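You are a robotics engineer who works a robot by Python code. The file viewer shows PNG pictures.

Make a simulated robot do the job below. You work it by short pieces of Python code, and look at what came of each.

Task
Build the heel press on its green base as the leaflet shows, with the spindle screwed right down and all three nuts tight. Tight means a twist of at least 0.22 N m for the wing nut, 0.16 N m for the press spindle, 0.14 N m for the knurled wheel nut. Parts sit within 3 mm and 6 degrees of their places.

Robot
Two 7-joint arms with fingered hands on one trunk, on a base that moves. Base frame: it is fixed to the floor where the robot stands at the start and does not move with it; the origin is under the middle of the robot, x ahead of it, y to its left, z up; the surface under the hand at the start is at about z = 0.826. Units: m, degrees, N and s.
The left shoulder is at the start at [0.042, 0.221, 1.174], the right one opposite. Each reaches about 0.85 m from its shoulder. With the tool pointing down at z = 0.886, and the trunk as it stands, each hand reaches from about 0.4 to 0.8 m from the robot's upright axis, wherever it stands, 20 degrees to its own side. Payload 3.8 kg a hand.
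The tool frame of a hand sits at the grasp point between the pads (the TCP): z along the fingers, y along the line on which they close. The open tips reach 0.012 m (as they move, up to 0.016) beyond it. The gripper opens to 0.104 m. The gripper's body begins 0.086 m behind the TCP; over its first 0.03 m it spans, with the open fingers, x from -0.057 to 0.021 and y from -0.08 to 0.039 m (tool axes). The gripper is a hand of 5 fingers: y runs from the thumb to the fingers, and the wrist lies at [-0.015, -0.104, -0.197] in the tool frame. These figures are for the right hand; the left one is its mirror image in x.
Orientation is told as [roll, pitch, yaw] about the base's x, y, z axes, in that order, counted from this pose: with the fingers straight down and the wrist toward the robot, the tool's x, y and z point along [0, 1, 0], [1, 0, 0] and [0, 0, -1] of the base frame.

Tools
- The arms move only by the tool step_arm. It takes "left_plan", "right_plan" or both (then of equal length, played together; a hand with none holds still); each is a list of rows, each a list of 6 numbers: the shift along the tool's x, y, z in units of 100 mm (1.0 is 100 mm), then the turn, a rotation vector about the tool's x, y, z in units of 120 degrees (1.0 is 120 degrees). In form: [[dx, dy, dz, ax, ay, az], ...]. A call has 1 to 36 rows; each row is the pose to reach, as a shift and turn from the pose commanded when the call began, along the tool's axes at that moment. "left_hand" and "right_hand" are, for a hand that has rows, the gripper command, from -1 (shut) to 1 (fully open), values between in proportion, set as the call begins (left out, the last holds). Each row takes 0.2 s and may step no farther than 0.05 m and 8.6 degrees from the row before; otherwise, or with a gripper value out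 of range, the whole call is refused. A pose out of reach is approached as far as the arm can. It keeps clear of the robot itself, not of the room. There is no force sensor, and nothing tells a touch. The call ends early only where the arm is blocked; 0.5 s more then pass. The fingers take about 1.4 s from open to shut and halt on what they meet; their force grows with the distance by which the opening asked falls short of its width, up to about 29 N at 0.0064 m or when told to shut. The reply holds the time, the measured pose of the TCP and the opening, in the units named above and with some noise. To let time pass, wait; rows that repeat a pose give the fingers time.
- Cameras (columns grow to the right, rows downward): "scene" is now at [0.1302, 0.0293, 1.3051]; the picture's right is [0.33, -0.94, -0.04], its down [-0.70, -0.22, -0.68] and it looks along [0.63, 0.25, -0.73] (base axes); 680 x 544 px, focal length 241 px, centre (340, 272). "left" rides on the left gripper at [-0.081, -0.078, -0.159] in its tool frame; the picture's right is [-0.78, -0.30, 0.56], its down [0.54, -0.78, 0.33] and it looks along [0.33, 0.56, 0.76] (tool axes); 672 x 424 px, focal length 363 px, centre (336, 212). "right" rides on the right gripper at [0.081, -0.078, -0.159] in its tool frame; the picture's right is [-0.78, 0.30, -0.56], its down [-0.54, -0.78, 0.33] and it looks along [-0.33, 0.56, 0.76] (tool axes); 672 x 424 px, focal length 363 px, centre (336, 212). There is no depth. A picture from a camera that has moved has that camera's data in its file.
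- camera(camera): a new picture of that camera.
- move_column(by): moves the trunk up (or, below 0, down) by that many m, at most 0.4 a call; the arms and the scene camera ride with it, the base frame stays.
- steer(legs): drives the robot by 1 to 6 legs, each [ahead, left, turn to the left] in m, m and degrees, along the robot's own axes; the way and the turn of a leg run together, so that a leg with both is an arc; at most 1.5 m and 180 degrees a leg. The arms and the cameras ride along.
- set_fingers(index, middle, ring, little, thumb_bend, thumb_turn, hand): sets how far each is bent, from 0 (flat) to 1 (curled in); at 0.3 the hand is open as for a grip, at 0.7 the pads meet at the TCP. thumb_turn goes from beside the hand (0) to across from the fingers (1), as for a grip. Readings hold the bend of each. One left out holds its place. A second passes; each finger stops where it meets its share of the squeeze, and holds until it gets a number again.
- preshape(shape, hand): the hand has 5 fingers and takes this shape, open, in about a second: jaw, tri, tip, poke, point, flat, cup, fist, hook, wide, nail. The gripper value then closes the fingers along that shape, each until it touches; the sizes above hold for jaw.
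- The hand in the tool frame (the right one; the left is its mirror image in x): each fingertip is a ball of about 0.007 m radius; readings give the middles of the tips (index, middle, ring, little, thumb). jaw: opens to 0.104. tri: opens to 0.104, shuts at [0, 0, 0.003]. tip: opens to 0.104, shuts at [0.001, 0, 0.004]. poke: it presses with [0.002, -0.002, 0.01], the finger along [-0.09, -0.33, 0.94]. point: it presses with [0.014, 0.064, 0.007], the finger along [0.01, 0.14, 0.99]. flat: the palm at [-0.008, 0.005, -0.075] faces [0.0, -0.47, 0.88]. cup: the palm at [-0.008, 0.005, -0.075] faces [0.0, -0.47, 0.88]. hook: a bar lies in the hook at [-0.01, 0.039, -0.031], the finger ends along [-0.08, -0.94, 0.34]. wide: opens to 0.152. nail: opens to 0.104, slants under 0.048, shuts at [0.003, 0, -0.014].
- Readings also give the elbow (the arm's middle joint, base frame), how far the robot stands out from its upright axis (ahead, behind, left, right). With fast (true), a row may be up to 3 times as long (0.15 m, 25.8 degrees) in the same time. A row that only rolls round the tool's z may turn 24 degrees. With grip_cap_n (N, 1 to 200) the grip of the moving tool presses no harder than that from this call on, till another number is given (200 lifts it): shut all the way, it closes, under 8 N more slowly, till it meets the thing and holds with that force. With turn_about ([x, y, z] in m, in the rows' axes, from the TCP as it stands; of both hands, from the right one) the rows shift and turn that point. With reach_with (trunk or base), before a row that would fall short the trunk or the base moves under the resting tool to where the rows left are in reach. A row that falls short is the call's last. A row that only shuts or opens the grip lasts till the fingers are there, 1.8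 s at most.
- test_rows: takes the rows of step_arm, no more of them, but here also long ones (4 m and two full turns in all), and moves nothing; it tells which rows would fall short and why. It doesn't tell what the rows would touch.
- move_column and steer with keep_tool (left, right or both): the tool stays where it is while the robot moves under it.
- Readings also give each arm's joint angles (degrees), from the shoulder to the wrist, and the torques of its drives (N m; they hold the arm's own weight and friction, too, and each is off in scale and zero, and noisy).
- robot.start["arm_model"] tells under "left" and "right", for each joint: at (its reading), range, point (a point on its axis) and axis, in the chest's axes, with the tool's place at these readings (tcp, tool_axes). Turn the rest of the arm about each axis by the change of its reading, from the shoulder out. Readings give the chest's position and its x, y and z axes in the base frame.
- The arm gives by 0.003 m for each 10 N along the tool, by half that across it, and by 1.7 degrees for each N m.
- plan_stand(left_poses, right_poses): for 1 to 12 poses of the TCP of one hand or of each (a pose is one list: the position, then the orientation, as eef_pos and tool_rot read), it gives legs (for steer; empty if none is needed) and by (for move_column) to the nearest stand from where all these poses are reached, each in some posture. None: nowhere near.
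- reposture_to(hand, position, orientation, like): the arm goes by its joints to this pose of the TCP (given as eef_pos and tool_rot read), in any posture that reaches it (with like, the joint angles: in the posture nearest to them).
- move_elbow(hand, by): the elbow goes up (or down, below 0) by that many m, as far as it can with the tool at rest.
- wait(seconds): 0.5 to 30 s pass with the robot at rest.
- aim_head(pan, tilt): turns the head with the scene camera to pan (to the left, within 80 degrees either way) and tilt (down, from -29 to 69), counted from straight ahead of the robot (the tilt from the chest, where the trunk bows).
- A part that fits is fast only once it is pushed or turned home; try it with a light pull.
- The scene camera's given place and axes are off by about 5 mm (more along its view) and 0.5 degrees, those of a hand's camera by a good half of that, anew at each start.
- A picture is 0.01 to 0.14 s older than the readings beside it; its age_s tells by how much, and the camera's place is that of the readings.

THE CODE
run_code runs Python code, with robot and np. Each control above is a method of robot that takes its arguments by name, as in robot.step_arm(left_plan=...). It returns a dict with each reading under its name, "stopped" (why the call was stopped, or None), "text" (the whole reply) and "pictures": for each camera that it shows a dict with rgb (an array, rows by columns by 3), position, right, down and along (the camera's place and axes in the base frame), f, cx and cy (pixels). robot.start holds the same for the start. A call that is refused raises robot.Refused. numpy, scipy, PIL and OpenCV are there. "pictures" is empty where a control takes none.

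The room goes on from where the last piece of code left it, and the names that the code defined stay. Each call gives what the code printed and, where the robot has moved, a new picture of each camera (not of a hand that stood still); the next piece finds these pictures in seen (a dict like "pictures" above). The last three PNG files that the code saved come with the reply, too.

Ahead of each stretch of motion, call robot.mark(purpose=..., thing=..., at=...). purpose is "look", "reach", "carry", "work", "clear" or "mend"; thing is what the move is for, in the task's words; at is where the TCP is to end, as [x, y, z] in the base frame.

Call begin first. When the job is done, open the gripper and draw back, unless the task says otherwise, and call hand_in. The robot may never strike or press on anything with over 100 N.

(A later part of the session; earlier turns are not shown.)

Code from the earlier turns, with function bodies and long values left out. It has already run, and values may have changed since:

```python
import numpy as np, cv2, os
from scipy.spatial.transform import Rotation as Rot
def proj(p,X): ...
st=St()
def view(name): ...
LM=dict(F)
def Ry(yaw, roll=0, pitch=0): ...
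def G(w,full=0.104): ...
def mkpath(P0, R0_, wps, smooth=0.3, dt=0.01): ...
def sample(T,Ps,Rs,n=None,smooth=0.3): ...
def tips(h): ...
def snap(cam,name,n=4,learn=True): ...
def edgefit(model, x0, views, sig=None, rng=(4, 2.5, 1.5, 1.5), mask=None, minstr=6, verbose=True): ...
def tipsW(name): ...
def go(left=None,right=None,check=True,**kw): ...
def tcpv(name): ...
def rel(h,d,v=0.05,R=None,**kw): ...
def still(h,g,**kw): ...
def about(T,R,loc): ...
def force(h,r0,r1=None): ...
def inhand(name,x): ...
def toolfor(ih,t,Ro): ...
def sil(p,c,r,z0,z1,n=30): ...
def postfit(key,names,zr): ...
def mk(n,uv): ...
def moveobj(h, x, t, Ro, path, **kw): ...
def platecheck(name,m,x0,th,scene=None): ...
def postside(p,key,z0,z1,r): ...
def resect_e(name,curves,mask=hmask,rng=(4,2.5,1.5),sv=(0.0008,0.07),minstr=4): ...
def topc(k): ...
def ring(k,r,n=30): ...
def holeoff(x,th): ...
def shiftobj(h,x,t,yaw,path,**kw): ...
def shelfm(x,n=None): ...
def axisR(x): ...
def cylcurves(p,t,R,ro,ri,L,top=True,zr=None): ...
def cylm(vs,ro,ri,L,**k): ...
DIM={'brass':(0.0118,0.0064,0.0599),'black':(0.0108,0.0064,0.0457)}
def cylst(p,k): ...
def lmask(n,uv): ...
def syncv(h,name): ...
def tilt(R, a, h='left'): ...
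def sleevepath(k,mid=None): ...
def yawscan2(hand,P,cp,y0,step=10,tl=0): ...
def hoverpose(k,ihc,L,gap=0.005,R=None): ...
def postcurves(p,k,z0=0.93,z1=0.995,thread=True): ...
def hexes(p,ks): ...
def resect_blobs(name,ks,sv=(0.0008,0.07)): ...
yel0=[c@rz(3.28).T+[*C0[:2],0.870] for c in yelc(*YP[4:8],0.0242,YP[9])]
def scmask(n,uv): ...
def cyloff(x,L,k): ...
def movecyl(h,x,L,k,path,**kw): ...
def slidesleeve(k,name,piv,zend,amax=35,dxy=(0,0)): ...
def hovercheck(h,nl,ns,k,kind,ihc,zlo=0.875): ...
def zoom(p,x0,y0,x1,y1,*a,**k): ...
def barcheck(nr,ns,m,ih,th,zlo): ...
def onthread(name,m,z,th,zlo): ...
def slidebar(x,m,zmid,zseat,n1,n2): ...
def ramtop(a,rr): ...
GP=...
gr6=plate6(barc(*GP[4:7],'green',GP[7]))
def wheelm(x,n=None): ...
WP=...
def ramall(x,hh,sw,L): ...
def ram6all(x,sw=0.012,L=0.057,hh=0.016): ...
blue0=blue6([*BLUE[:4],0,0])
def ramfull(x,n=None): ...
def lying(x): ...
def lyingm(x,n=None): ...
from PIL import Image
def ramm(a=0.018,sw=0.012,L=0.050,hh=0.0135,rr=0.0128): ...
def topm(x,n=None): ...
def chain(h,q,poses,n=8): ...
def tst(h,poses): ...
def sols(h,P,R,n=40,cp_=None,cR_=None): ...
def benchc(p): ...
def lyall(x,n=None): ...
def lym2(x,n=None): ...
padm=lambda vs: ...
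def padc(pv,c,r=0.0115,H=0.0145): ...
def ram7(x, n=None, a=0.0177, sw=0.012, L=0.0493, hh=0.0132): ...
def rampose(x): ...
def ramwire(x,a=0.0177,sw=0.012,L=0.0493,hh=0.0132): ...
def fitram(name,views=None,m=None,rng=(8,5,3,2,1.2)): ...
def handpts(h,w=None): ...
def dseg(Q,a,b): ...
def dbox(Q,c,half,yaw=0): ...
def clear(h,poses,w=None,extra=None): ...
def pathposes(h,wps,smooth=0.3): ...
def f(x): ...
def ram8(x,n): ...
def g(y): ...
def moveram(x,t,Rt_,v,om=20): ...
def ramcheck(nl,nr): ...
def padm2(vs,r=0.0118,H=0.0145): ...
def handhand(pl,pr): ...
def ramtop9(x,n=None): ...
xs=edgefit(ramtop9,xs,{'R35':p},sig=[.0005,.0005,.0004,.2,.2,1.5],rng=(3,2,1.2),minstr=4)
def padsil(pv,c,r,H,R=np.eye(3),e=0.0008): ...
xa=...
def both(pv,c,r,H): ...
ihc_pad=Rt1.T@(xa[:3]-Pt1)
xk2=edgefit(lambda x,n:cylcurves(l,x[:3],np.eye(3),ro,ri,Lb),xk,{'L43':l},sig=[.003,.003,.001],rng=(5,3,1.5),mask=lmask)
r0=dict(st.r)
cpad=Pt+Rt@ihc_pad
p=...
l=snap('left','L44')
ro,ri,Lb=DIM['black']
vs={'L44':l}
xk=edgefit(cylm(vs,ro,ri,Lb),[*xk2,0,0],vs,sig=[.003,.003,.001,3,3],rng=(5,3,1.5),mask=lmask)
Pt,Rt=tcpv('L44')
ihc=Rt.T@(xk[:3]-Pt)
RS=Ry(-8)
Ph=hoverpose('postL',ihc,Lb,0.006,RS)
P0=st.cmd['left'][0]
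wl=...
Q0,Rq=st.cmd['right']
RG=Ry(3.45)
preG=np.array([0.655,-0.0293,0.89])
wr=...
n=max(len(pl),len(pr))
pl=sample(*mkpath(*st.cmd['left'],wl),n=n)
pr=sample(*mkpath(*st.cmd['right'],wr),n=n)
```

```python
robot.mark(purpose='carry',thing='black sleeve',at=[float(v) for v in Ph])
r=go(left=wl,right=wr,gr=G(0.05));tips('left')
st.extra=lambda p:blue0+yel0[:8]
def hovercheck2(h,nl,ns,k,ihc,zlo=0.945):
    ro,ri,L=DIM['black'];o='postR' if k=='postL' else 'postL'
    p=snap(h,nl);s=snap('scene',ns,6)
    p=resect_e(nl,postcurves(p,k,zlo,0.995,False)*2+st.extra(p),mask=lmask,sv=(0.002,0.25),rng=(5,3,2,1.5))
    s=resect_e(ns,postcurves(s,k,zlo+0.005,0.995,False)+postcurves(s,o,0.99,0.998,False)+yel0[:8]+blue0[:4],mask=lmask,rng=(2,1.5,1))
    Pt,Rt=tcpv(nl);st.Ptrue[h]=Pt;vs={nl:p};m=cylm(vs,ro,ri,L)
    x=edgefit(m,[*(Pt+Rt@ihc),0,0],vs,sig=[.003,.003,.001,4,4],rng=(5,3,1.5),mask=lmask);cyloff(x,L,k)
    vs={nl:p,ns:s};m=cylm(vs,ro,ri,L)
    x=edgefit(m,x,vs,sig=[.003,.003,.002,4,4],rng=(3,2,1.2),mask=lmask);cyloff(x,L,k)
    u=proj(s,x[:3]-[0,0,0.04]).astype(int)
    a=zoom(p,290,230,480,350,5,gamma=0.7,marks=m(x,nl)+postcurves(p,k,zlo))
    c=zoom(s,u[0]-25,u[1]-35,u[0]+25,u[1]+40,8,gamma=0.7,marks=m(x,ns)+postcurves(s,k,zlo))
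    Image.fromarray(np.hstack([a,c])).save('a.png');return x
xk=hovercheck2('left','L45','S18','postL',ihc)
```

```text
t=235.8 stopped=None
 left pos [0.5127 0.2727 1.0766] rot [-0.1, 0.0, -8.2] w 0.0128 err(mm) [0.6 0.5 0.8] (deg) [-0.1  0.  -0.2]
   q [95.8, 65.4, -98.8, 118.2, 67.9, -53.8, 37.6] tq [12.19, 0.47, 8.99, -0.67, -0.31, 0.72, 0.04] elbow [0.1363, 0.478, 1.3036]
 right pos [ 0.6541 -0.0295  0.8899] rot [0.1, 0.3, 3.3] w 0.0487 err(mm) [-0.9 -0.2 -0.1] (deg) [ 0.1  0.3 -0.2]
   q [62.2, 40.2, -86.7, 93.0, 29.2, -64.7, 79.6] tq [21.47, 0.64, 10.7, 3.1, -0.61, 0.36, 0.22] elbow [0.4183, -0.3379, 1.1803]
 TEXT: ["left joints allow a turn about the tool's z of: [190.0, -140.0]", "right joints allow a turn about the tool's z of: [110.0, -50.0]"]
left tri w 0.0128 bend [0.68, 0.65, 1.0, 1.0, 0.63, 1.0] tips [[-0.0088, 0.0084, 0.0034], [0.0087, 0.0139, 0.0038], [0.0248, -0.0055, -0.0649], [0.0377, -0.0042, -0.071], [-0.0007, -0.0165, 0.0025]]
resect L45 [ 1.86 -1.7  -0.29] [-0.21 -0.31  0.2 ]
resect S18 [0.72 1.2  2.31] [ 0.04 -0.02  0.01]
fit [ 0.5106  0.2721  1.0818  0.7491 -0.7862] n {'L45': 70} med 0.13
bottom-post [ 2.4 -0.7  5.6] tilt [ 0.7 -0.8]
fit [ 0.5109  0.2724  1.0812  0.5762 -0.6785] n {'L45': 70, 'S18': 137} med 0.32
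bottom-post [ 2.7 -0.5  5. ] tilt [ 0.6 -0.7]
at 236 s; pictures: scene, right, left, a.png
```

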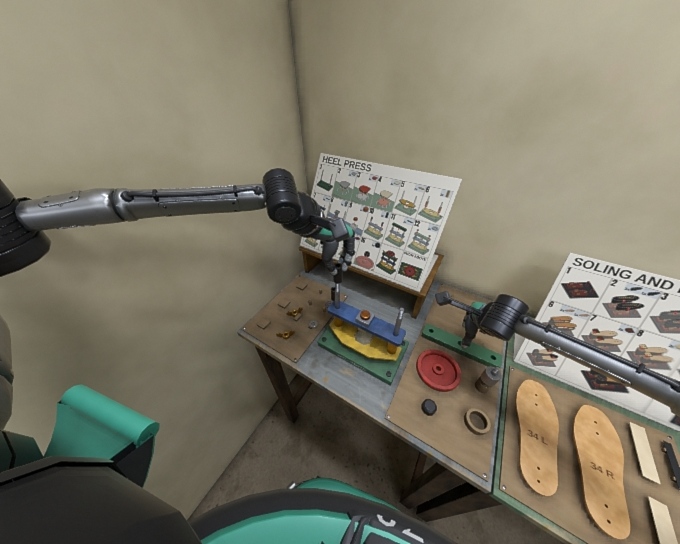

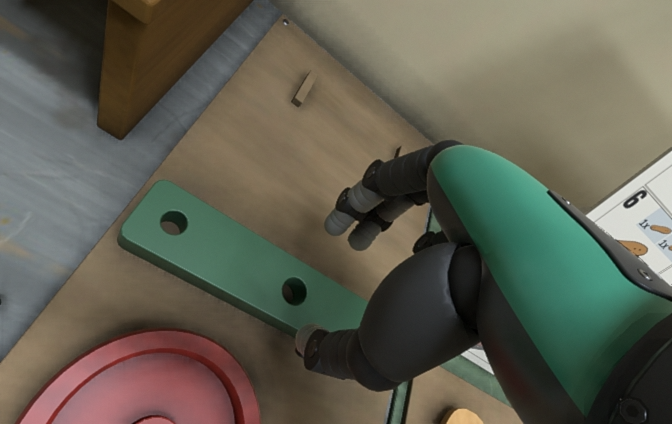

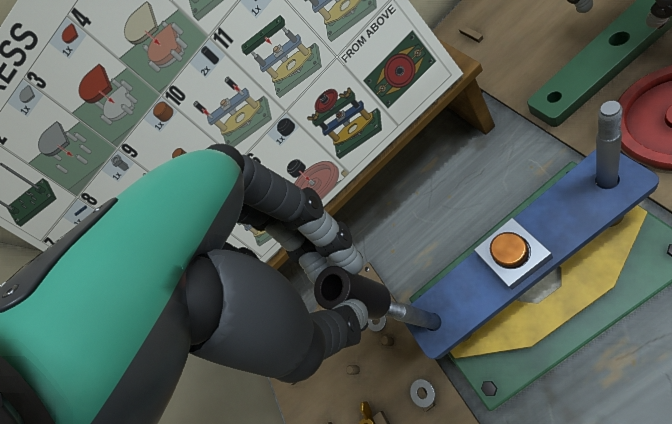

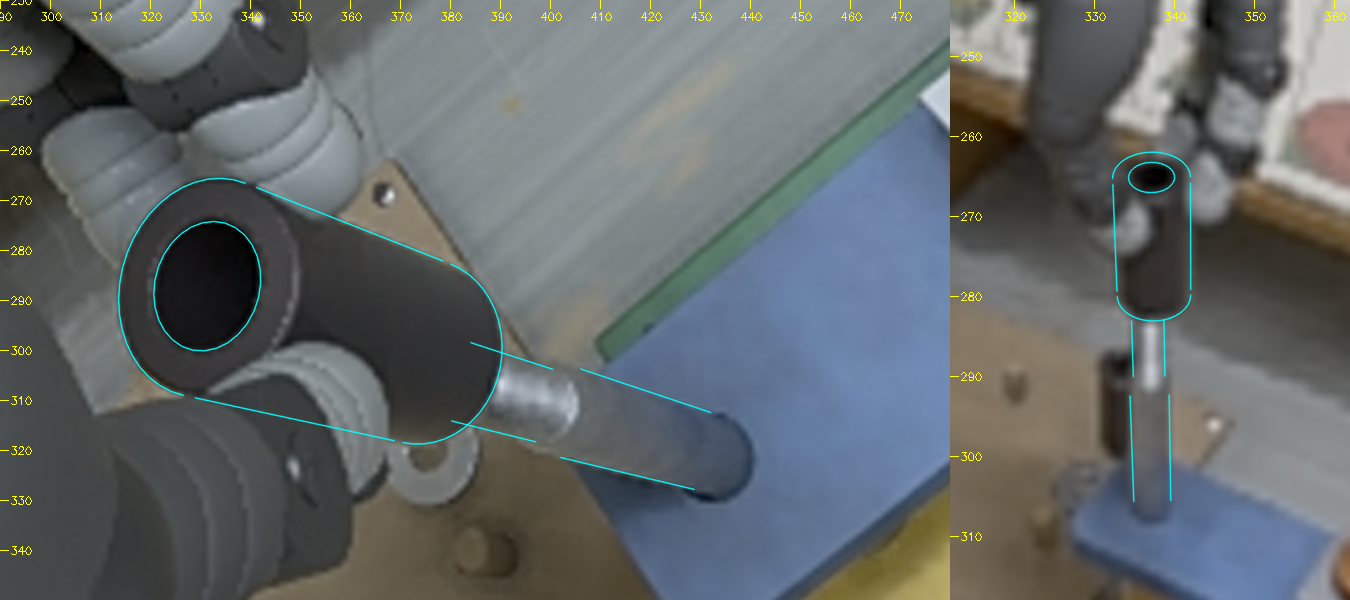

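```python
r0=dict(st.r)
r=movecyl('left',xk,Lb,'postL',[(0.003,0.012),(-0.004,0.02),(-0.022,0.035)]);print(force('left',r0));tips('left')
def oncheck(nl,k,ihc):
    ro,ri,L=DIM['black'];p=snap('left',nl)
    p=resect_e(nl,postcurves(p,k,0.945,0.975,False)*2+st.extra(p),mask=lmask,sv=(0.002,0.25),rng=(5,3,2,1.5))
    Pt,Rt=tcpv(nl);st.Ptrue['left']=Pt;vs={nl:p};m=cylm(vs,ro,ri,L)
    x=edgefit(m,[*(Pt+Rt@ihc),0,0],vs,sig=[.003,.003,.001,4,4],rng=(5,3,1.5),mask=lmask);cyloff(x,L,k);print(Rt.T@(x[:3]-Pt))
    zoom(p,290,230,480,350,5,'a.png',gamma=0.7,marks=m(x,nl)+postcurves(p,k,0.945));return x
xk=oncheck('L46','postL',ihc)
```

```text
t=237.6 stopped=None
 left pos [0.511  0.2725 1.0489] rot [-0.4, 0.5, -8.1] w 0.0128 err(mm) [ 1.1 -0.6  0.1] (deg) [ 0.2 -0.1 -0.1]
   q [92.7, 65.4, -99.9, 117.8, 64.7, -51.3, 38.8] tq [12.05, -0.04, 8.91, -0.38, -0.36, 0.71, 0.09] elbow [0.1347, 0.4818, 1.2943]
 TEXT: ["left joints allow a turn about the tool's z of: [190.0, -140.0]"]
[-0.3  0.4  0.4]
left tri w 0.0128 bend [0.68, 0.65, 1.0, 1.0, 0.63, 1.0] tips [[-0.0088, 0.0084, 0.0034], [0.0087, 0.0139, 0.0038], [0.0248, -0.0055, -0.0649], [0.0377, -0.0042, -0.071], [-0.0007, -0.0165, 0.0025]]
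resect L46 [ 3.53 -0.97 -0.72] [-0.22 -0.32  0.28]
fit [ 0.5074  0.2724  1.0549  0.8348 -0.628 ] n {'L46': 70} med 0.13
bottom-post [ -0.8  -0.3 -21.4] tilt [ 0.8 -0.6]
[ 0.00063291 -0.00274662 -0.00577436]
at 238 s; pictures: scene, left, a.png
```

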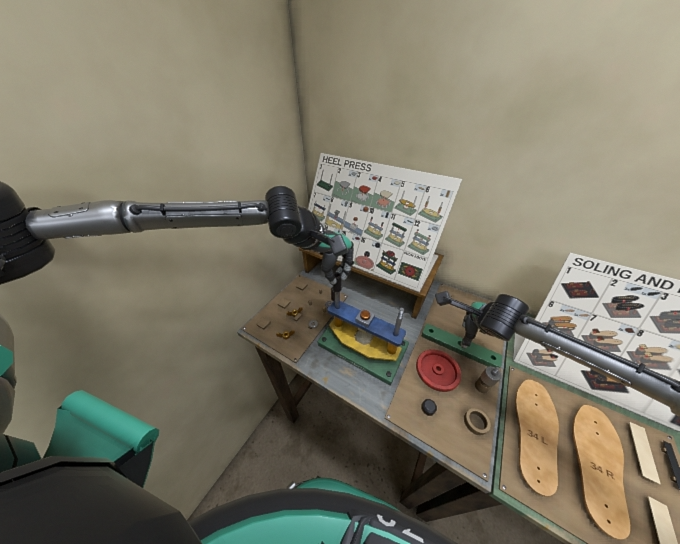

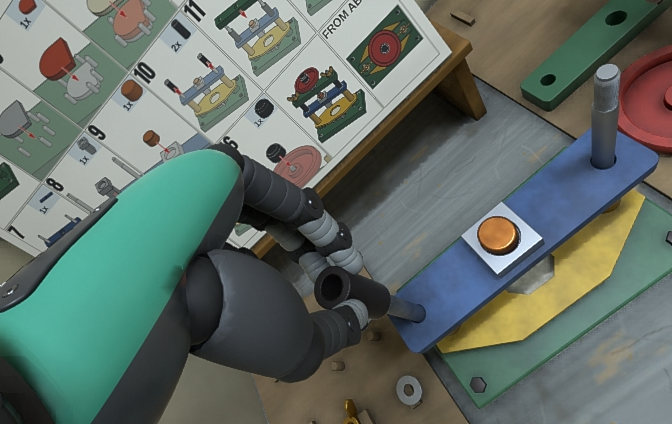

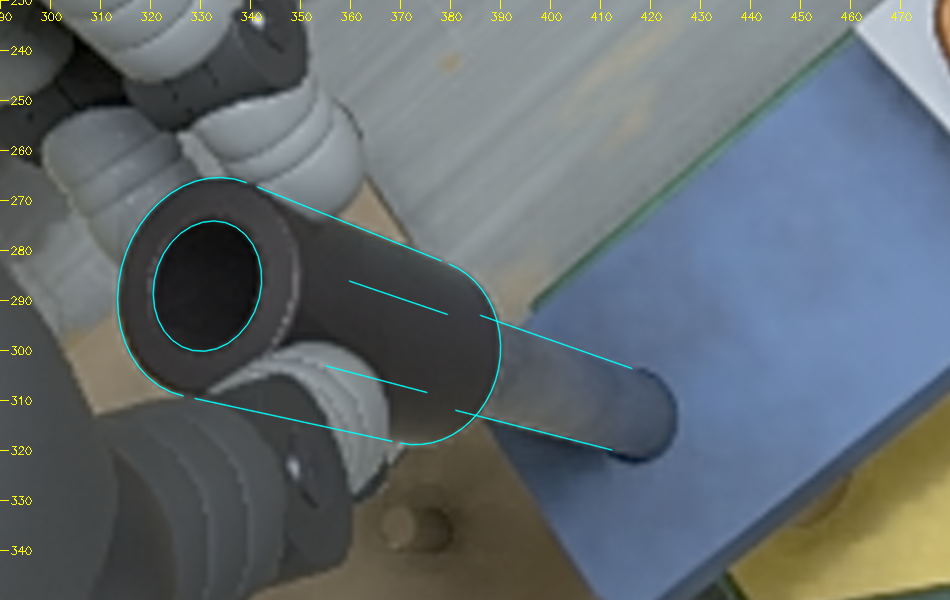

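```python
def slide2(k,name,piv,zend,Rb,amax=26):
    Pt,Rt=tcpv(name);P0,Rc0=st.cmd['left'];e=P0-Pt;wp=[]
    for z,a,v in [(1.032,0,0.025),(1.016,0,0.04),(0.995,amax*0.55,0.05),(zend+0.004,amax,0.05),(zend,amax,0.02)]:
        R=tilt(Rb,a);wp.append((np.array([*(LM[k][:2]),z])-R@piv+e*[0.7,0.7,1],R,v,30))
    return wp
piv=np.array([0.0006,-0.0028,0.0035]);r0=dict(st.r)
ws=slide2('postL','L46',piv,0.9863-0.0093+0.0003,RS);clear('left',pathposes('left',ws))
r=go(left=ws);print(force('left',r0));tips('left')
l=snap('left','L47');l=resect_e('L47',blue0+yel0[:8]+postcurves(l,'postR',0.945,0.99,False),mask=lmask,sv=(0.002,0.25),rng=(5,3,2,1.5))
vs={'L47':l};m=cylm(vs,ro,ri,Lb)
x=edgefit(m,[*LM['postL'][:2],0.9863,0,0],vs,sig=[.001,.001,.003,1,1],rng=(5,3,1.5),mask=lmask)
zoom(l,260,200,480,370,5,'a.png',gamma=0.7,marks=m(x,'L47')+blue0)
```

```text
left clear mm (row,pt) {'postL': (-1, 4, 20), 'postR': (135, 4, 2), 'blue': (25, 11, 6), 'shelf': (119, 11, 16), 'leaflet': (116, 11, 16)}
t=240.2 stopped=None
 left pos [0.5105 0.2746 0.9814] rot [-25.9, -0.1, -8.2] w 0.0146 err(mm) [-1.1 -0.6  1. ] (deg) [ 0.1 -0.1 -0.2]
   q [78.1, 66.8, -97.6, 102.2, 102.2, -30.8, 8.4] tq [12.22, 3.44, 8.56, -0.45, 0.0, 0.92, -0.02] elbow [0.1266, 0.48, 1.2602]
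 TEXT: ["left joints allow a turn about the tool's z of: [150.0, 0.0]"]
[ 2.4 -2.5 -3.6]
left tri w 0.0146 bend [0.68, 0.66, 1.0, 1.0, 0.62, 1.0] tips [[-0.0088, 0.0084, 0.0034], [0.0084, 0.013, 0.0035], [0.0248, -0.0055, -0.0649], [0.0377, -0.0042, -0.071], [-0.0021, -0.0175, 0.0022]]
resect L47 [1.48 0.56 0.08] [-0.02 -0.26  0.11]
fit [ 0.5078  0.2738  0.9874 -1.4958 -0.1089] n {'L47': 56} med 0.21
at 240 s; pictures: scene, left, a.png
```

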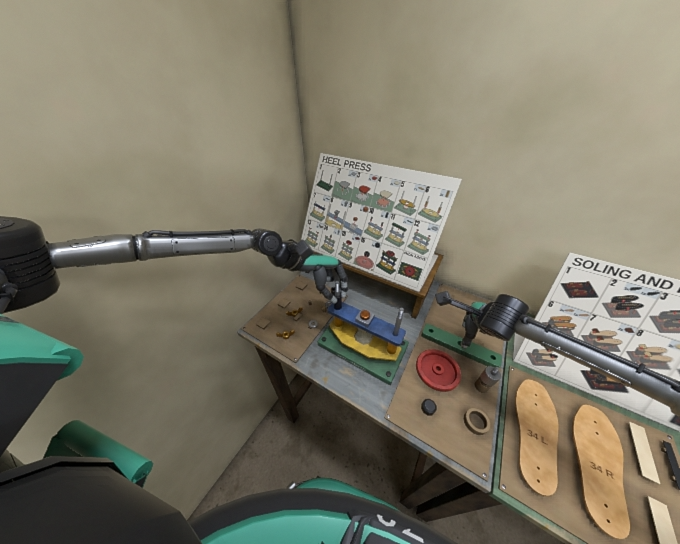

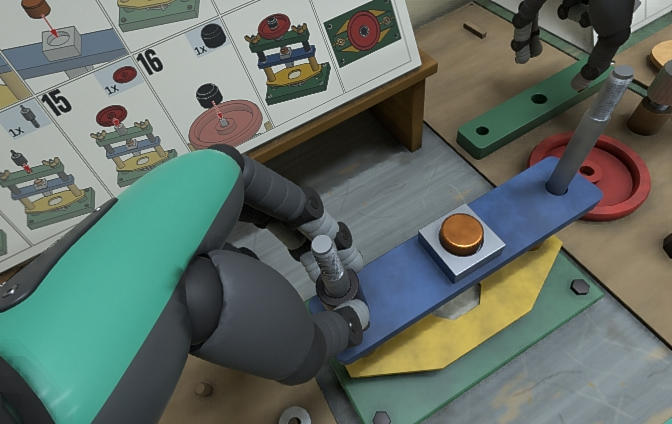

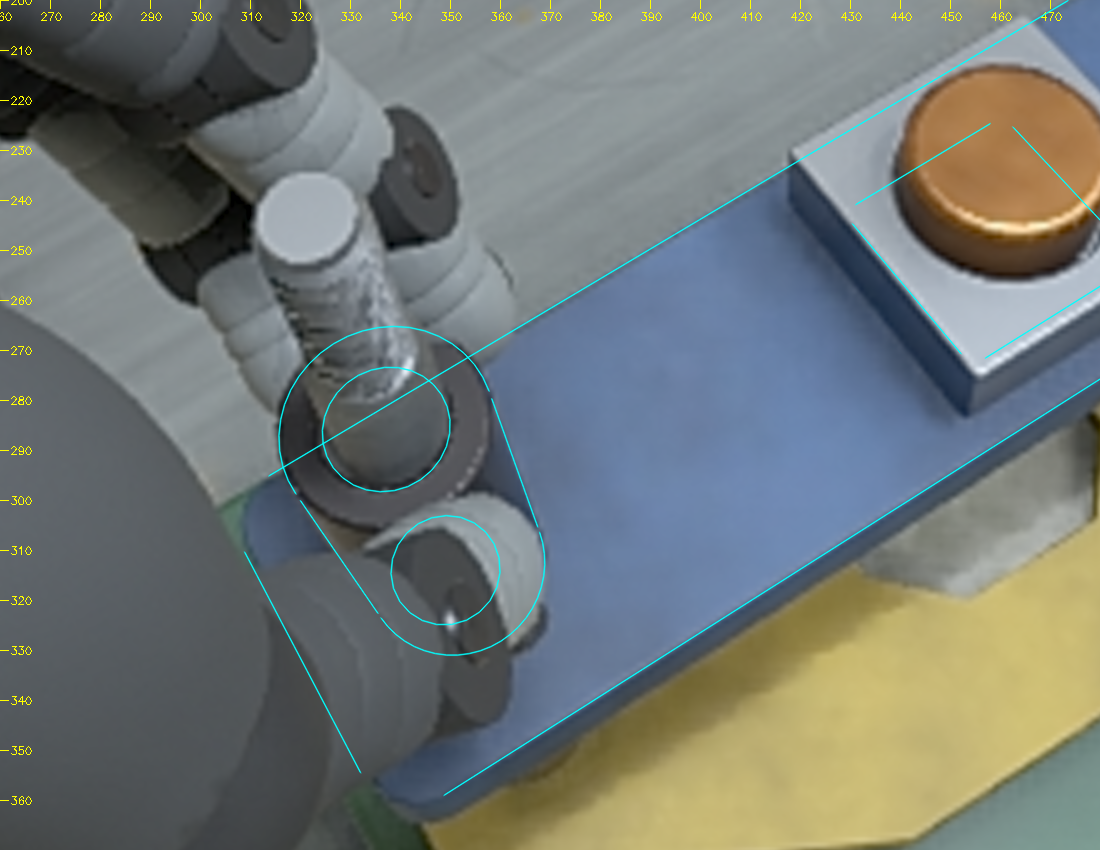

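```python
robot.mark(purpose='clear',thing='black sleeve',at=[0.515,0.32,0.985])
r=still('left',G(0.036),quiet=True);tips('left')
B1=LM['black1'];RB1=Rot.from_euler('y',-5,degrees=True).as_matrix()@tilt(Ry(3),14);print(RB1[:,2])
PB1=np.array([B1[0]+0.001,B1[1],0.8635])-RB1[:,2]*0.0035
P0=st.cmd['left'][0]
wl=[(P0+[0.004,0.04,0.006],None,0.08),([0.565,0.385,0.935],RB1,0.15),(PB1+[-0.006,0.036,0.004],None,0.12),(PB1+[0,0.022,0],None,0.06),(PB1,None,0.04)]
pl=pathposes('left',wl);clear('left',pl)
st.obs['black1']=lambda Q:dseg(Q,B1-[0,0,0.004],B1-[0,0,0.04])-0.0108
clear('left',pl);del st.obs['black1']
robot.mark(purpose='reach',thing='black sleeve',at=[float(v) for v in PB1])
go(left=wl,test=True);
```

```text
left tri w 0.0358 bend [0.56, 0.56, 0.96, 0.97, 0.55, 1.0] tips [[-0.0091, 0.0257, 0.0039], [0.0092, 0.0246, 0.0043], [0.0247, -0.0072, -0.0574], [0.0367, -0.0068, -0.0636], [0.0003, -0.0264, 0.0033]]
[ 0.09717988 -0.24159035 -0.96549996]
left clear mm (row,pt) {'postL': (8, 14, 28), 'postR': (141, 0, 0), 'blue': (27, 0, 6), 'shelf': (6, 11, 3), 'leaflet': (2, 11, 18)}
left clear mm (row,pt) {'postL': (8, 14, 28), 'postR': (141, 0, 0), 'blue': (27, 0, 6), 'shelf': (6, 11, 3), 'leaflet': (2, 11, 18), 'black1': (6, 14, 20)}
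every row is in reach
left fingertips at the last pose, as now bent (base frame): [[0.634, 0.353, 0.868], [0.634, 0.371, 0.863], [0.595, 0.399, 0.916], [0.594, 0.412, 0.919], [0.583, 0.359, 0.862]]
at 242 s; pictures: scene, left
```

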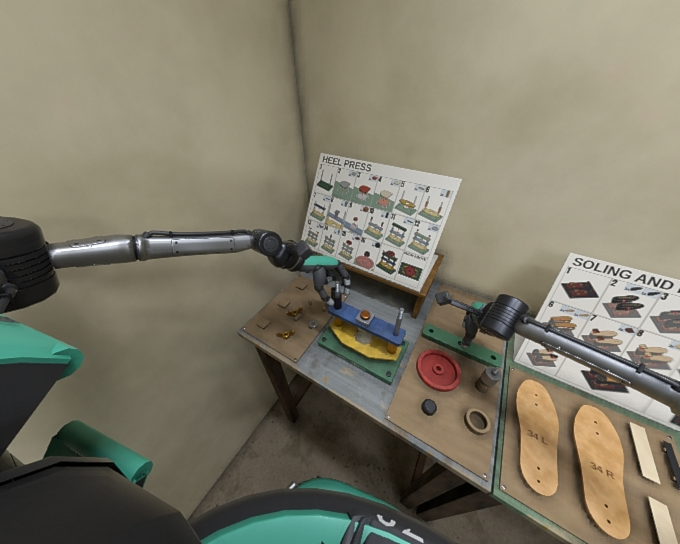

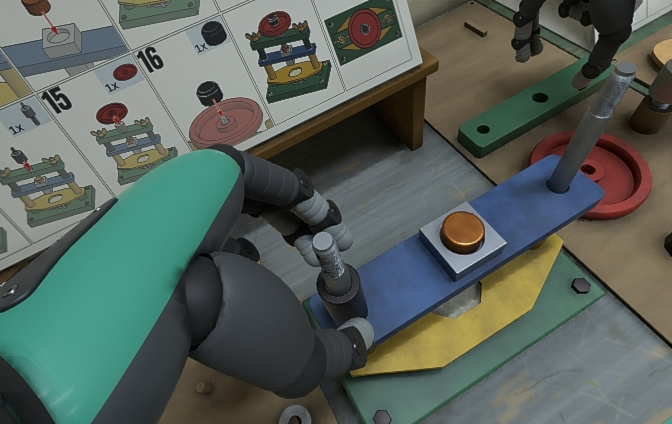

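```python
RB1=Rot.from_euler('y',-8,degrees=True).as_matrix()@tilt(Ry(3),17)
PB1=np.array([B1[0]+0.001,B1[1],0.8625])-RB1[:,2]*0.0035
wl=[(P0+[0.004,0.04,0.006],None,0.08),([0.565,0.385,0.935],RB1,0.15),(PB1+[-0.006,0.036,0.004],None,0.12),(PB1+[0,0.022,0],None,0.06),(PB1,None,0.04)]
clear('left',pathposes('left',wl))
r=go(left=wl);r0=dict(st.r)
l=snap('left','L48');vs={'L48':l}
xk2=edgefit(lambda x,n:cylcurves(l,x[:3],np.eye(3),ro,ri,Lb),[*B1],vs,sig=[.003,.003,.001],rng=(5,3,1.5),mask=lmask)
print('tips-top',np.round((tipsW('L48')[[0,1,4]]-xk2)*1000,1))
zoom(l,290,215,440,375,5,'a.png',gamma=0.6,marks=cylcurves(l,xk2,np.eye(3),ro,ri,Lb))
```

```text
left clear mm (row,pt) {'postL': (10, 0, 20), 'postR': (141, 0, 0), 'blue': (27, 0, 6), 'shelf': (9, 11, 3), 'leaflet': (6, 11, 10)}
t=245.2 stopped=None
 left pos [0.6077 0.3623 0.8668] rot [-17.4, -7.8, 3.0] w 0.0358 err(mm) [-1.4  1.8  1. ] (deg) [ 0.   0.2 -0. ]
   q [67.9, 48.9, -99.1, 69.3, 108.0, -13.4, -4.6] tq [14.28, 2.86, 7.91, -0.24, 0.32, 0.66, 0.0] elbow [0.1938, 0.4398, 1.2034]
 TEXT: ["left joints allow a turn about the tool's z of: [0.0, 0.0]"]
fit [0.6084 0.3602 0.8733] n {'L48': 115} med 0.25
tips-top [[ 26.6  -7.1  -3.6]
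 [ 25.3  10.2  -9.6]
 [-25.2  -0.6 -12.8]]
at 245 s; pictures: scene, left, a.png
```

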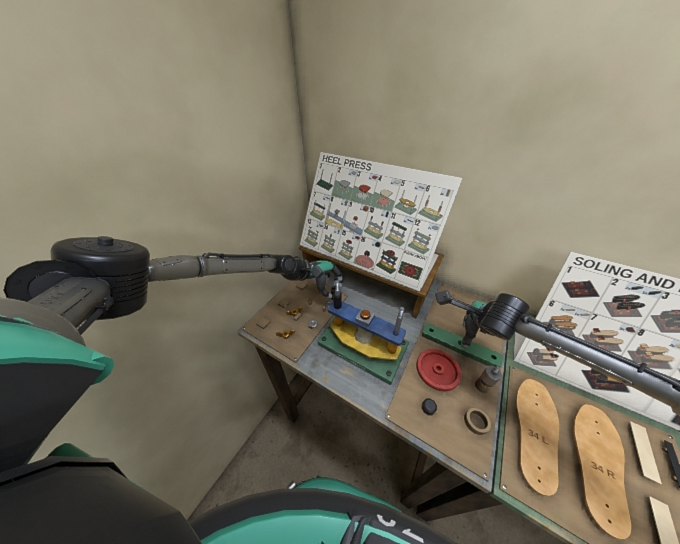

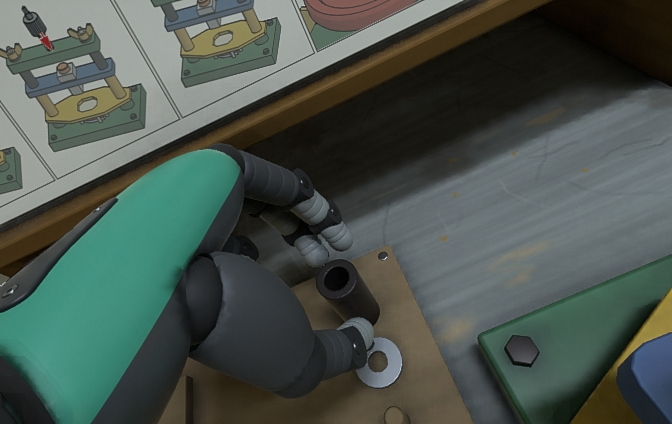

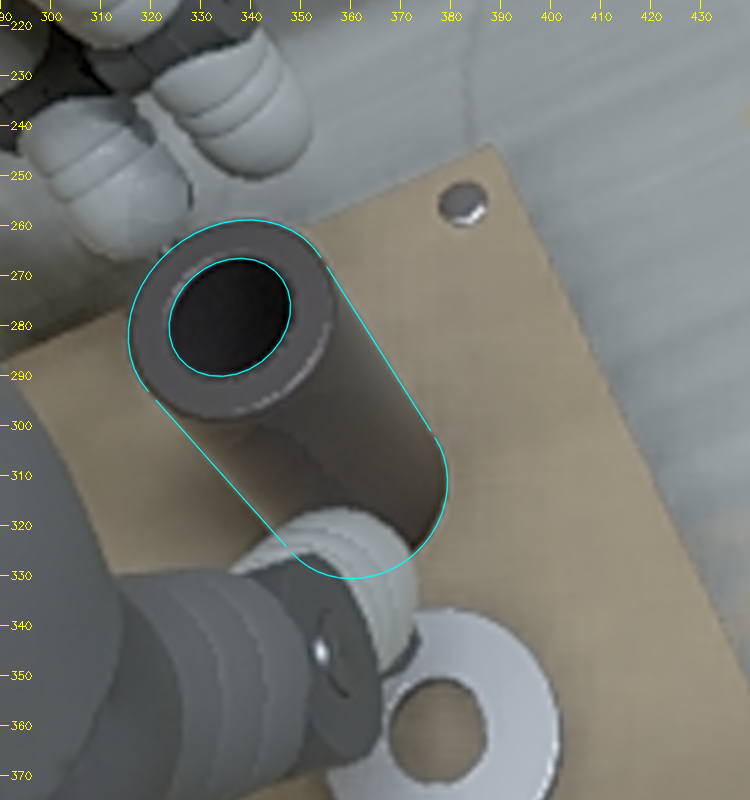

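```python
r=go(left=[(st.cmd['left'][0]+[0,-0.0005,-0.0035],None,0.03)],gl=-1,grip_cap_n=10,hold=3,quiet=True);tips('left')
robot.mark(purpose='carry',thing='black sleeve',at=[0.518,0.114,0.98])
P0=st.cmd['left'][0]
wl=[(P0+[0,0,0.015],None,0.03),(P0+[-0.02,0.01,0.045],None,0.08),([0.56,0.365,1.0],None,0.14)]
clear('left',pathposes('left',wl))
Pt,Rt=tcpv('L48');ihc=Rt.T@(xk2+[0,0,0.0035]-Pt)+[0,-0.002,0]
r=go(left=wl);tips('left')
l=snap('left','L49');vs={'L49':l};Pt,Rt=tcpv('L49')
xk=edgefit(cylm(vs,ro,ri,Lb),[*(Pt+Rt@ihc),0,0],vs,sig=[.003,.003,.002,8,8],rng=(7,5,3,1.5),mask=lmask)
zoom(l,290,215,440,375,5,'a.png',gamma=0.6,marks=cylm(vs,ro,ri,Lb)(xk,'L49'));print('tips-top',np.round((tipsW('L49')[[0,1,4]]-xk[:3])*1000,1))
```

```text
left tri w 0.0148 bend [0.66, 0.67, 1.0, 1.0, 0.63, 1.0] tips [[-0.0094, 0.0126, 0.0044], [0.0094, 0.0125, 0.0044], [0.0247, -0.0056, -0.0652], [0.0373, -0.0051, -0.0694], [-0.0013, -0.0165, 0.0031]]
left clear mm (row,pt) {'postL': (16, 0, 28), 'postR': (175, 0, 28), 'blue': (62, 0, 28), 'shelf': (17, 2, 9), 'leaflet': (4, 2, 3)}
t=250.1 stopped=None
 left pos [0.5583 0.364  1.    ] rot [-17.3, -7.6, 3.0] w 0.0133 err(mm) [-1.7 -1.   0. ] (deg) [ 0.1  0.4 -0. ]
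   q [89.2, 68.2, -107.7, 97.4, 87.7, -23.1, 22.1] tq [13.92, 1.29, 9.49, -0.12, 0.17, 0.9, 0.04] elbow [0.1192, 0.4814, 1.28]
 TEXT: ["left joints allow a turn about the tool's z of: [0.0, 0.0]"]
left tri w 0.0133 bend [0.66, 0.66, 1.0, 1.0, 0.63, 1.0] tips [[-0.0074, 0.0122, 0.0039], [0.0094, 0.0125, 0.0044], [0.0247, -0.0035, -0.0667], [0.0373, -0.0051, -0.0694], [0.0, -0.0171, 0.0026]]
fit [ 0.5568  0.3636  1.0077 -2.3021 -2.4396] n {'L49': 70} med 0.12
tips-top [[ 15.3  -7.2  -7.4]
 [ 15.5   8.7 -12.8]
 [-14.   -1.3 -12.3]]
at 250 s; pictures: scene, left, a.png
```

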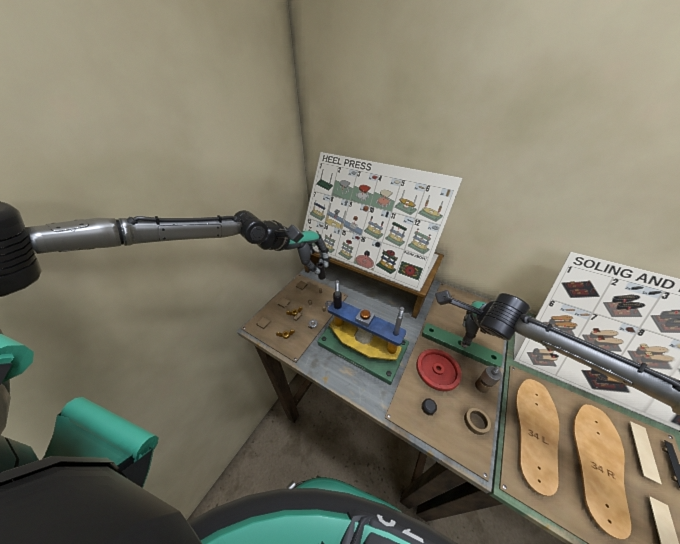

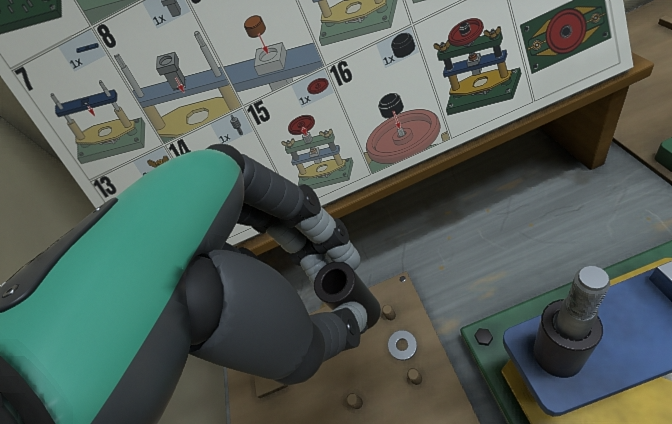

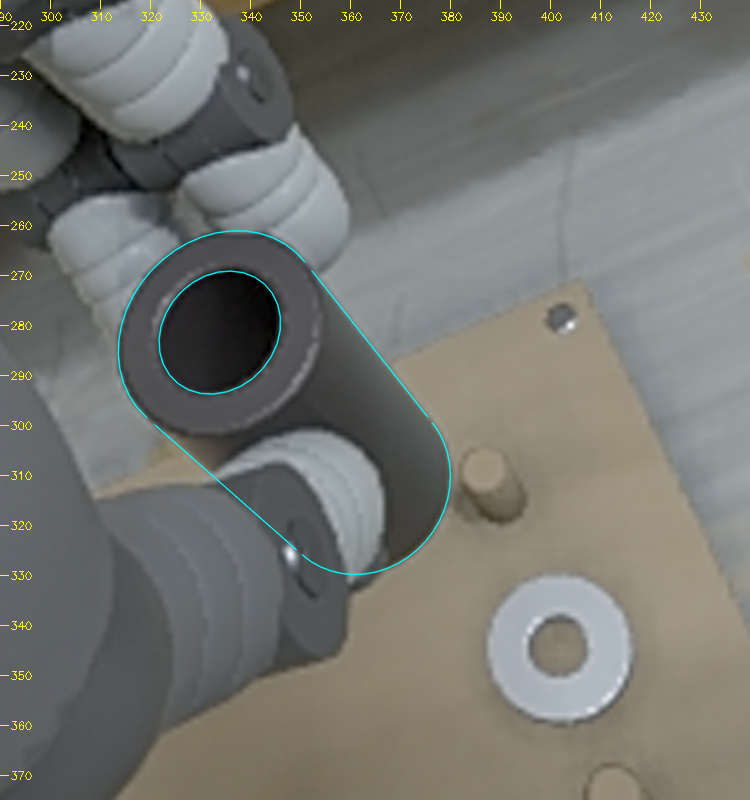

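```python
ihc=Rt.T@(xk[:3]-Pt);RS2=axisR(xk).T@st.cmd['left'][1]
Ph=hoverpose('postR',ihc,Lb,0.006,RS2)+[-0.001,0,0]
wl=[([0.555,0.34,1.075],RS2,0.14),([0.535,0.25,1.10],None,0.18),(Ph+[0,0.015,0.012],None,0.16),(Ph,None,0.05)]
clear('left',pathposes('left',wl),extra=np.array([[*(ihc+RS2.T@[0,0,-Lb+0.011]),0.012]]))
r=go(left=wl);tips('left')
def hovercheck2(h,nl,ns,k,ihc,zlo=0.945):
    ro,ri,L=DIM['black'];o='postR' if k=='postL' else 'postL'
    p=snap(h,nl);s=snap('scene',ns,6)
    p=resect_e(nl,postcurves(p,k,zlo,0.995,False)*2+st.extra(p),mask=lmask,sv=(0.002,0.25),rng=(5,3,2,1.5))
    s=resect_e(ns,postcurves(s,k,zlo+0.005,0.995,False)+yel0[:8]+blue0[:4]+wheelm(WP)[:1],mask=lmask,rng=(2,1.5,1))
    Pt,Rt=tcpv(nl);st.Ptrue[h]=Pt;vs={nl:p};m=cylm(vs,ro,ri,L)
    x=edgefit(m,[*(Pt+Rt@ihc),0,0],vs,sig=[.003,.003,.001,4,4],rng=(5,3,1.5),mask=lmask);cyloff(x,L,k)
    vs={nl:p,ns:s};m=cylm(vs,ro,ri,L)
    x=edgefit(m,x,vs,sig=[.003,.003,.002,4,4],rng=(3,2,1.2),mask=lmask);cyloff(x,L,k)
    u=proj(s,x[:3]-[0,0,0.04]).astype(int)
    a=zoom(p,290,250,480,370,5,gamma=0.7,marks=m(x,nl)+postcurves(p,k,zlo))
    c=zoom(s,u[0]-25,u[1]-35,u[0]+25,u[1]+40,8,gamma=0.7,marks=m(x,ns)+postcurves(s,k,zlo))
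    Image.fromarray(np.hstack([a,c])).save('a.png');return x
xk=hovercheck2('left','L50','S19','postR',ihc)
```

```text
left clear mm (row,pt) {'postL': (30, 5, 29), 'postR': (-1, 12, 29), 'blue': (70, 0, 29), 'shelf': (97, 0, 29), 'leaflet': (93, 0, 29)}
t=253.0 stopped=None
 left pos [0.5174 0.1146 1.0764] rot [-15.1, -5.5, 3.0] w 0.0133 err(mm) [-1.7  0.1  1.4] (deg) [-0.1  0.2  0.2]
   q [95.8, 48.6, -103.3, 125.0, 46.8, -53.7, 85.6] tq [12.84, 0.28, 9.14, 0.71, -0.71, 0.41, 0.1] elbow [0.2163, 0.4464, 1.3098]
 TEXT: ["left joints allow a turn about the tool's z of: [30.0, -110.0]"]
left tri w 0.0133 bend [0.66, 0.66, 1.0, 1.0, 0.63, 1.0] tips [[-0.0074, 0.0122, 0.0039], [0.0094, 0.0125, 0.0044], [0.0247, -0.0035, -0.0667], [0.0373, -0.0051, -0.0694], [0.0, -0.0171, 0.0026]]
resect L50 [-1.23  1.38  1.  ] [0.63 0.63 1.21]
resect S19 [-0.05  0.68  0.65] [0.05 0.01 0.03]
fit [ 0.517   0.1142  1.0827 -0.4383 -0.4256] n {'L50': 72} med 0.12
bottom-post [-0.5  0.   6.1] tilt [-0.4 -0.4]
fit [ 0.516   0.1136  1.0848 -0.0962 -0.7317] n {'L50': 68, 'S19': 132} med 0.25
bottom-post [-1.3 -0.3  8.2] tilt [-0.1 -0.7]
at 253 s; pictures: scene, left, a.png
```

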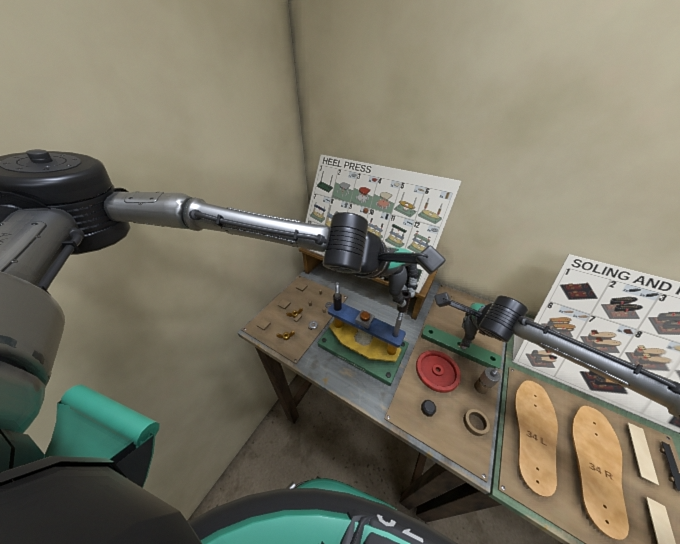

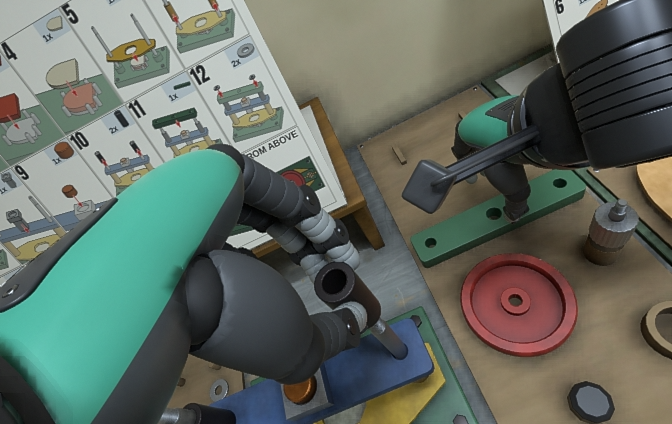

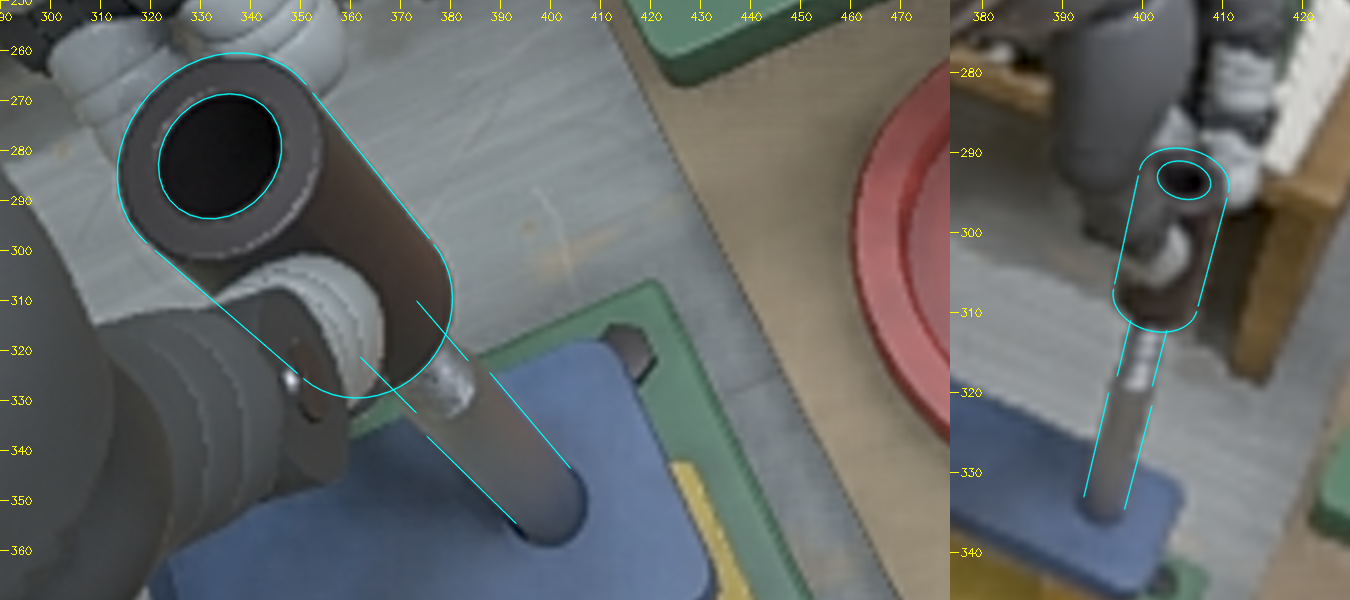

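```python
l=view('L50')
cur=postcurves(l,'postR',0.945,0.992,False)*2+blue0[:6]+wheelm(WP)+gr6([*GP[:4],0,0])[:8]+yel0[:8]
l=resect_e('L50',cur,mask=lambda n,uv:lmask(n,uv)&(uv[:,0]>365),sv=(0.002,0.2),rng=(5,3,2,1.5))
Pt,Rt=tcpv('L50');st.Ptrue['left']=Pt;vs={'L50':l};m=cylm(vs,ro,ri,Lb)
x=edgefit(m,[*(Pt+Rt@ihc),0,0],vs,sig=[.003,.003,.001,4,4],rng=(5,3,1.5),mask=lmask);cyloff(x,Lb,'postR')
vs={'L50':l,'S19':view('S19')};m=cylm(vs,ro,ri,Lb)
xk=edgefit(m,x,vs,sig=[.003,.003,.002,4,4],rng=(3,2,1.2),mask=lmask);cyloff(xk,Lb,'postR')
zoom(l,300,160,600,424,4,'a.png',gamma=0.7,marks=cur+m(xk,'L50'))
```

```text
resect L50 [ 0.24 -1.15 -0.94] [ 0.09 -0.16  0.12]
fit [ 0.5163  0.1138  1.085  -0.4175 -0.4201] n {'L50': 72} med 0.11
bottom-post [-1.1 -0.4  8.4] tilt [-0.4 -0.4]
fit [ 0.5162  0.1137  1.0851 -0.4231 -0.4912] n {'L50': 71, 'S19': 132} med 0.19
bottom-post [-1.2 -0.4  8.5] tilt [-0.4 -0.5]
at 253 s; pictures: a.png
```

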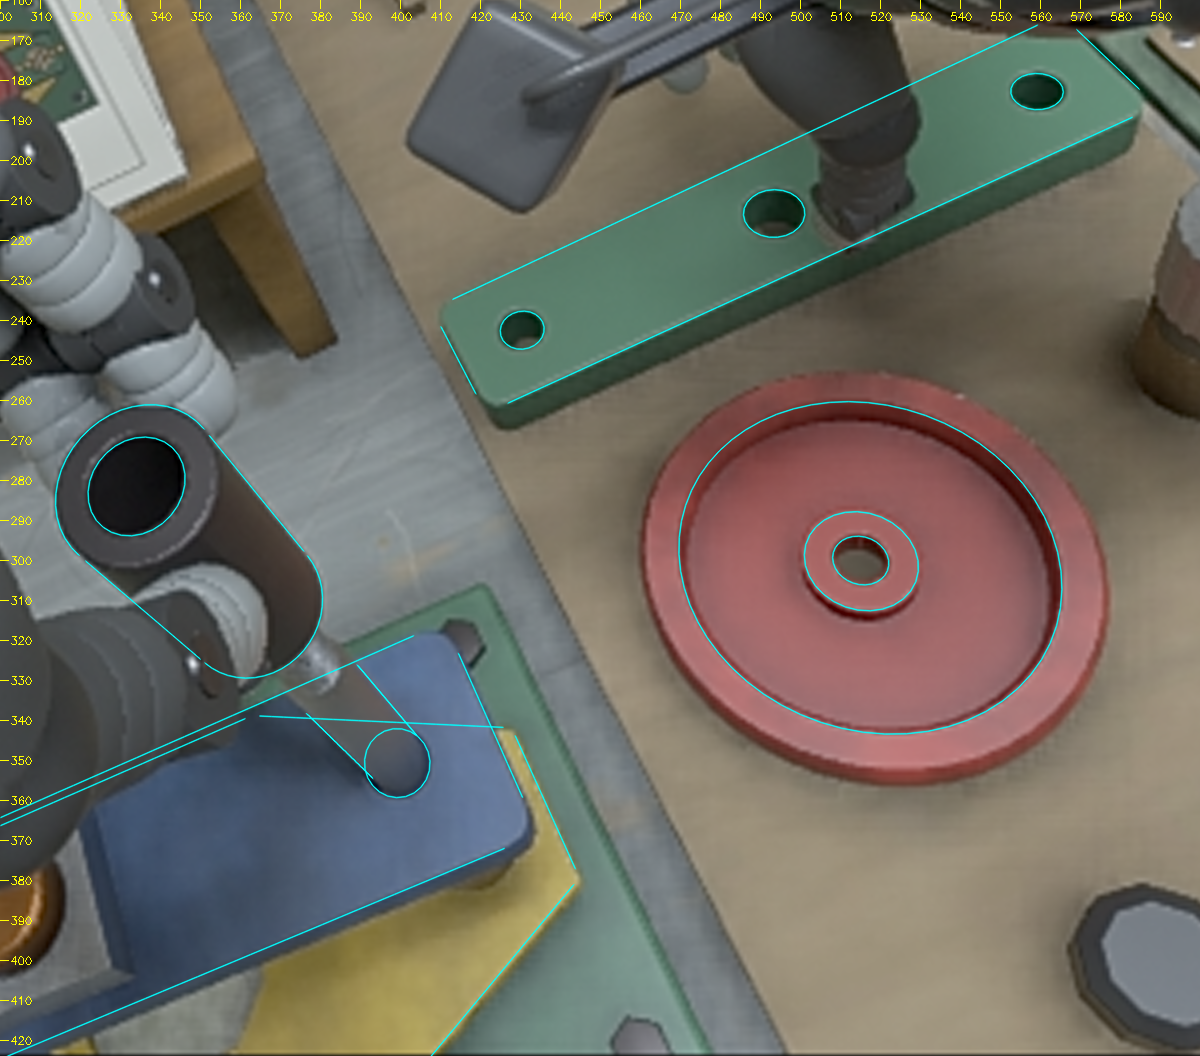

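```python
r0=dict(st.r)
r=movecyl('left',xk,Lb,'postR',[(0.003,0.015),(-0.004,0.02),(-0.022,0.035)]);print(force('left',r0));tips('left')
def rescur(l): return postcurves(l,'postR',0.945,0.972,False)*2+blue0[:6]+wheelm(WP)+gr6([*GP[:4],0,0])[:8]+yel0[:8]
l=snap('left','L51');l=resect_e('L51',rescur(l),mask=lambda n,uv:lmask(n,uv)&(uv[:,0]>372),sv=(0.002,0.2),rng=(5,3,2,1.5))
Pt,Rt=tcpv('L51');st.Ptrue['left']=Pt;vs={'L51':l};m=cylm(vs,ro,ri,Lb)
xk=edgefit(m,[*(Pt+Rt@ihc),0,0],vs,sig=[.003,.003,.001,4,4],rng=(5,3,1.5),mask=lmask);cyloff(xk,Lb,'postR')
zoom(l,290,230,480,380,5,'a.png',gamma=0.7,marks=m(xk,'L51')+postcurves(l,'postR',0.945))
```

```text
t=254.9 stopped=None
 left pos [0.5204 0.1133 1.0464] rot [-14.7, -5.4, 2.9] w 0.0137 err(mm) [-0.2 -1.3  2. ] (deg) [-0.2 -0.2  0.1]
   q [91.8, 47.2, -104.5, 123.1, 41.7, -52.6, 87.1] tq [12.57, 0.32, 8.33, -0.44, -0.65, 0.47, 0.12] elbow [0.2173, 0.4426, 1.2953]
 TEXT: ["left joints allow a turn about the tool's z of: [30.0, -110.0]"]
[-2.9  1.1  3.3]
left tri w 0.0137 bend [0.66, 0.67, 1.0, 1.0, 0.63, 1.0] tips [[-0.0074, 0.0122, 0.0039], [0.0094, 0.0125, 0.0044], [0.0247, -0.0035, -0.0667], [0.0373, -0.0051, -0.0694], [-0.0009, -0.0169, 0.0024]]
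resect L51 [-0.18 -0.85 -2.08] [-0.05 -0.15  0.12]
fit [ 0.5181  0.1119  1.0546  1.0848 -0.7243] n {'L51': 68} med 0.13
bottom-post [  0.8  -1.  -21.9] tilt [ 1.1 -0.7]
at 255 s; pictures: scene, left, a.png
```

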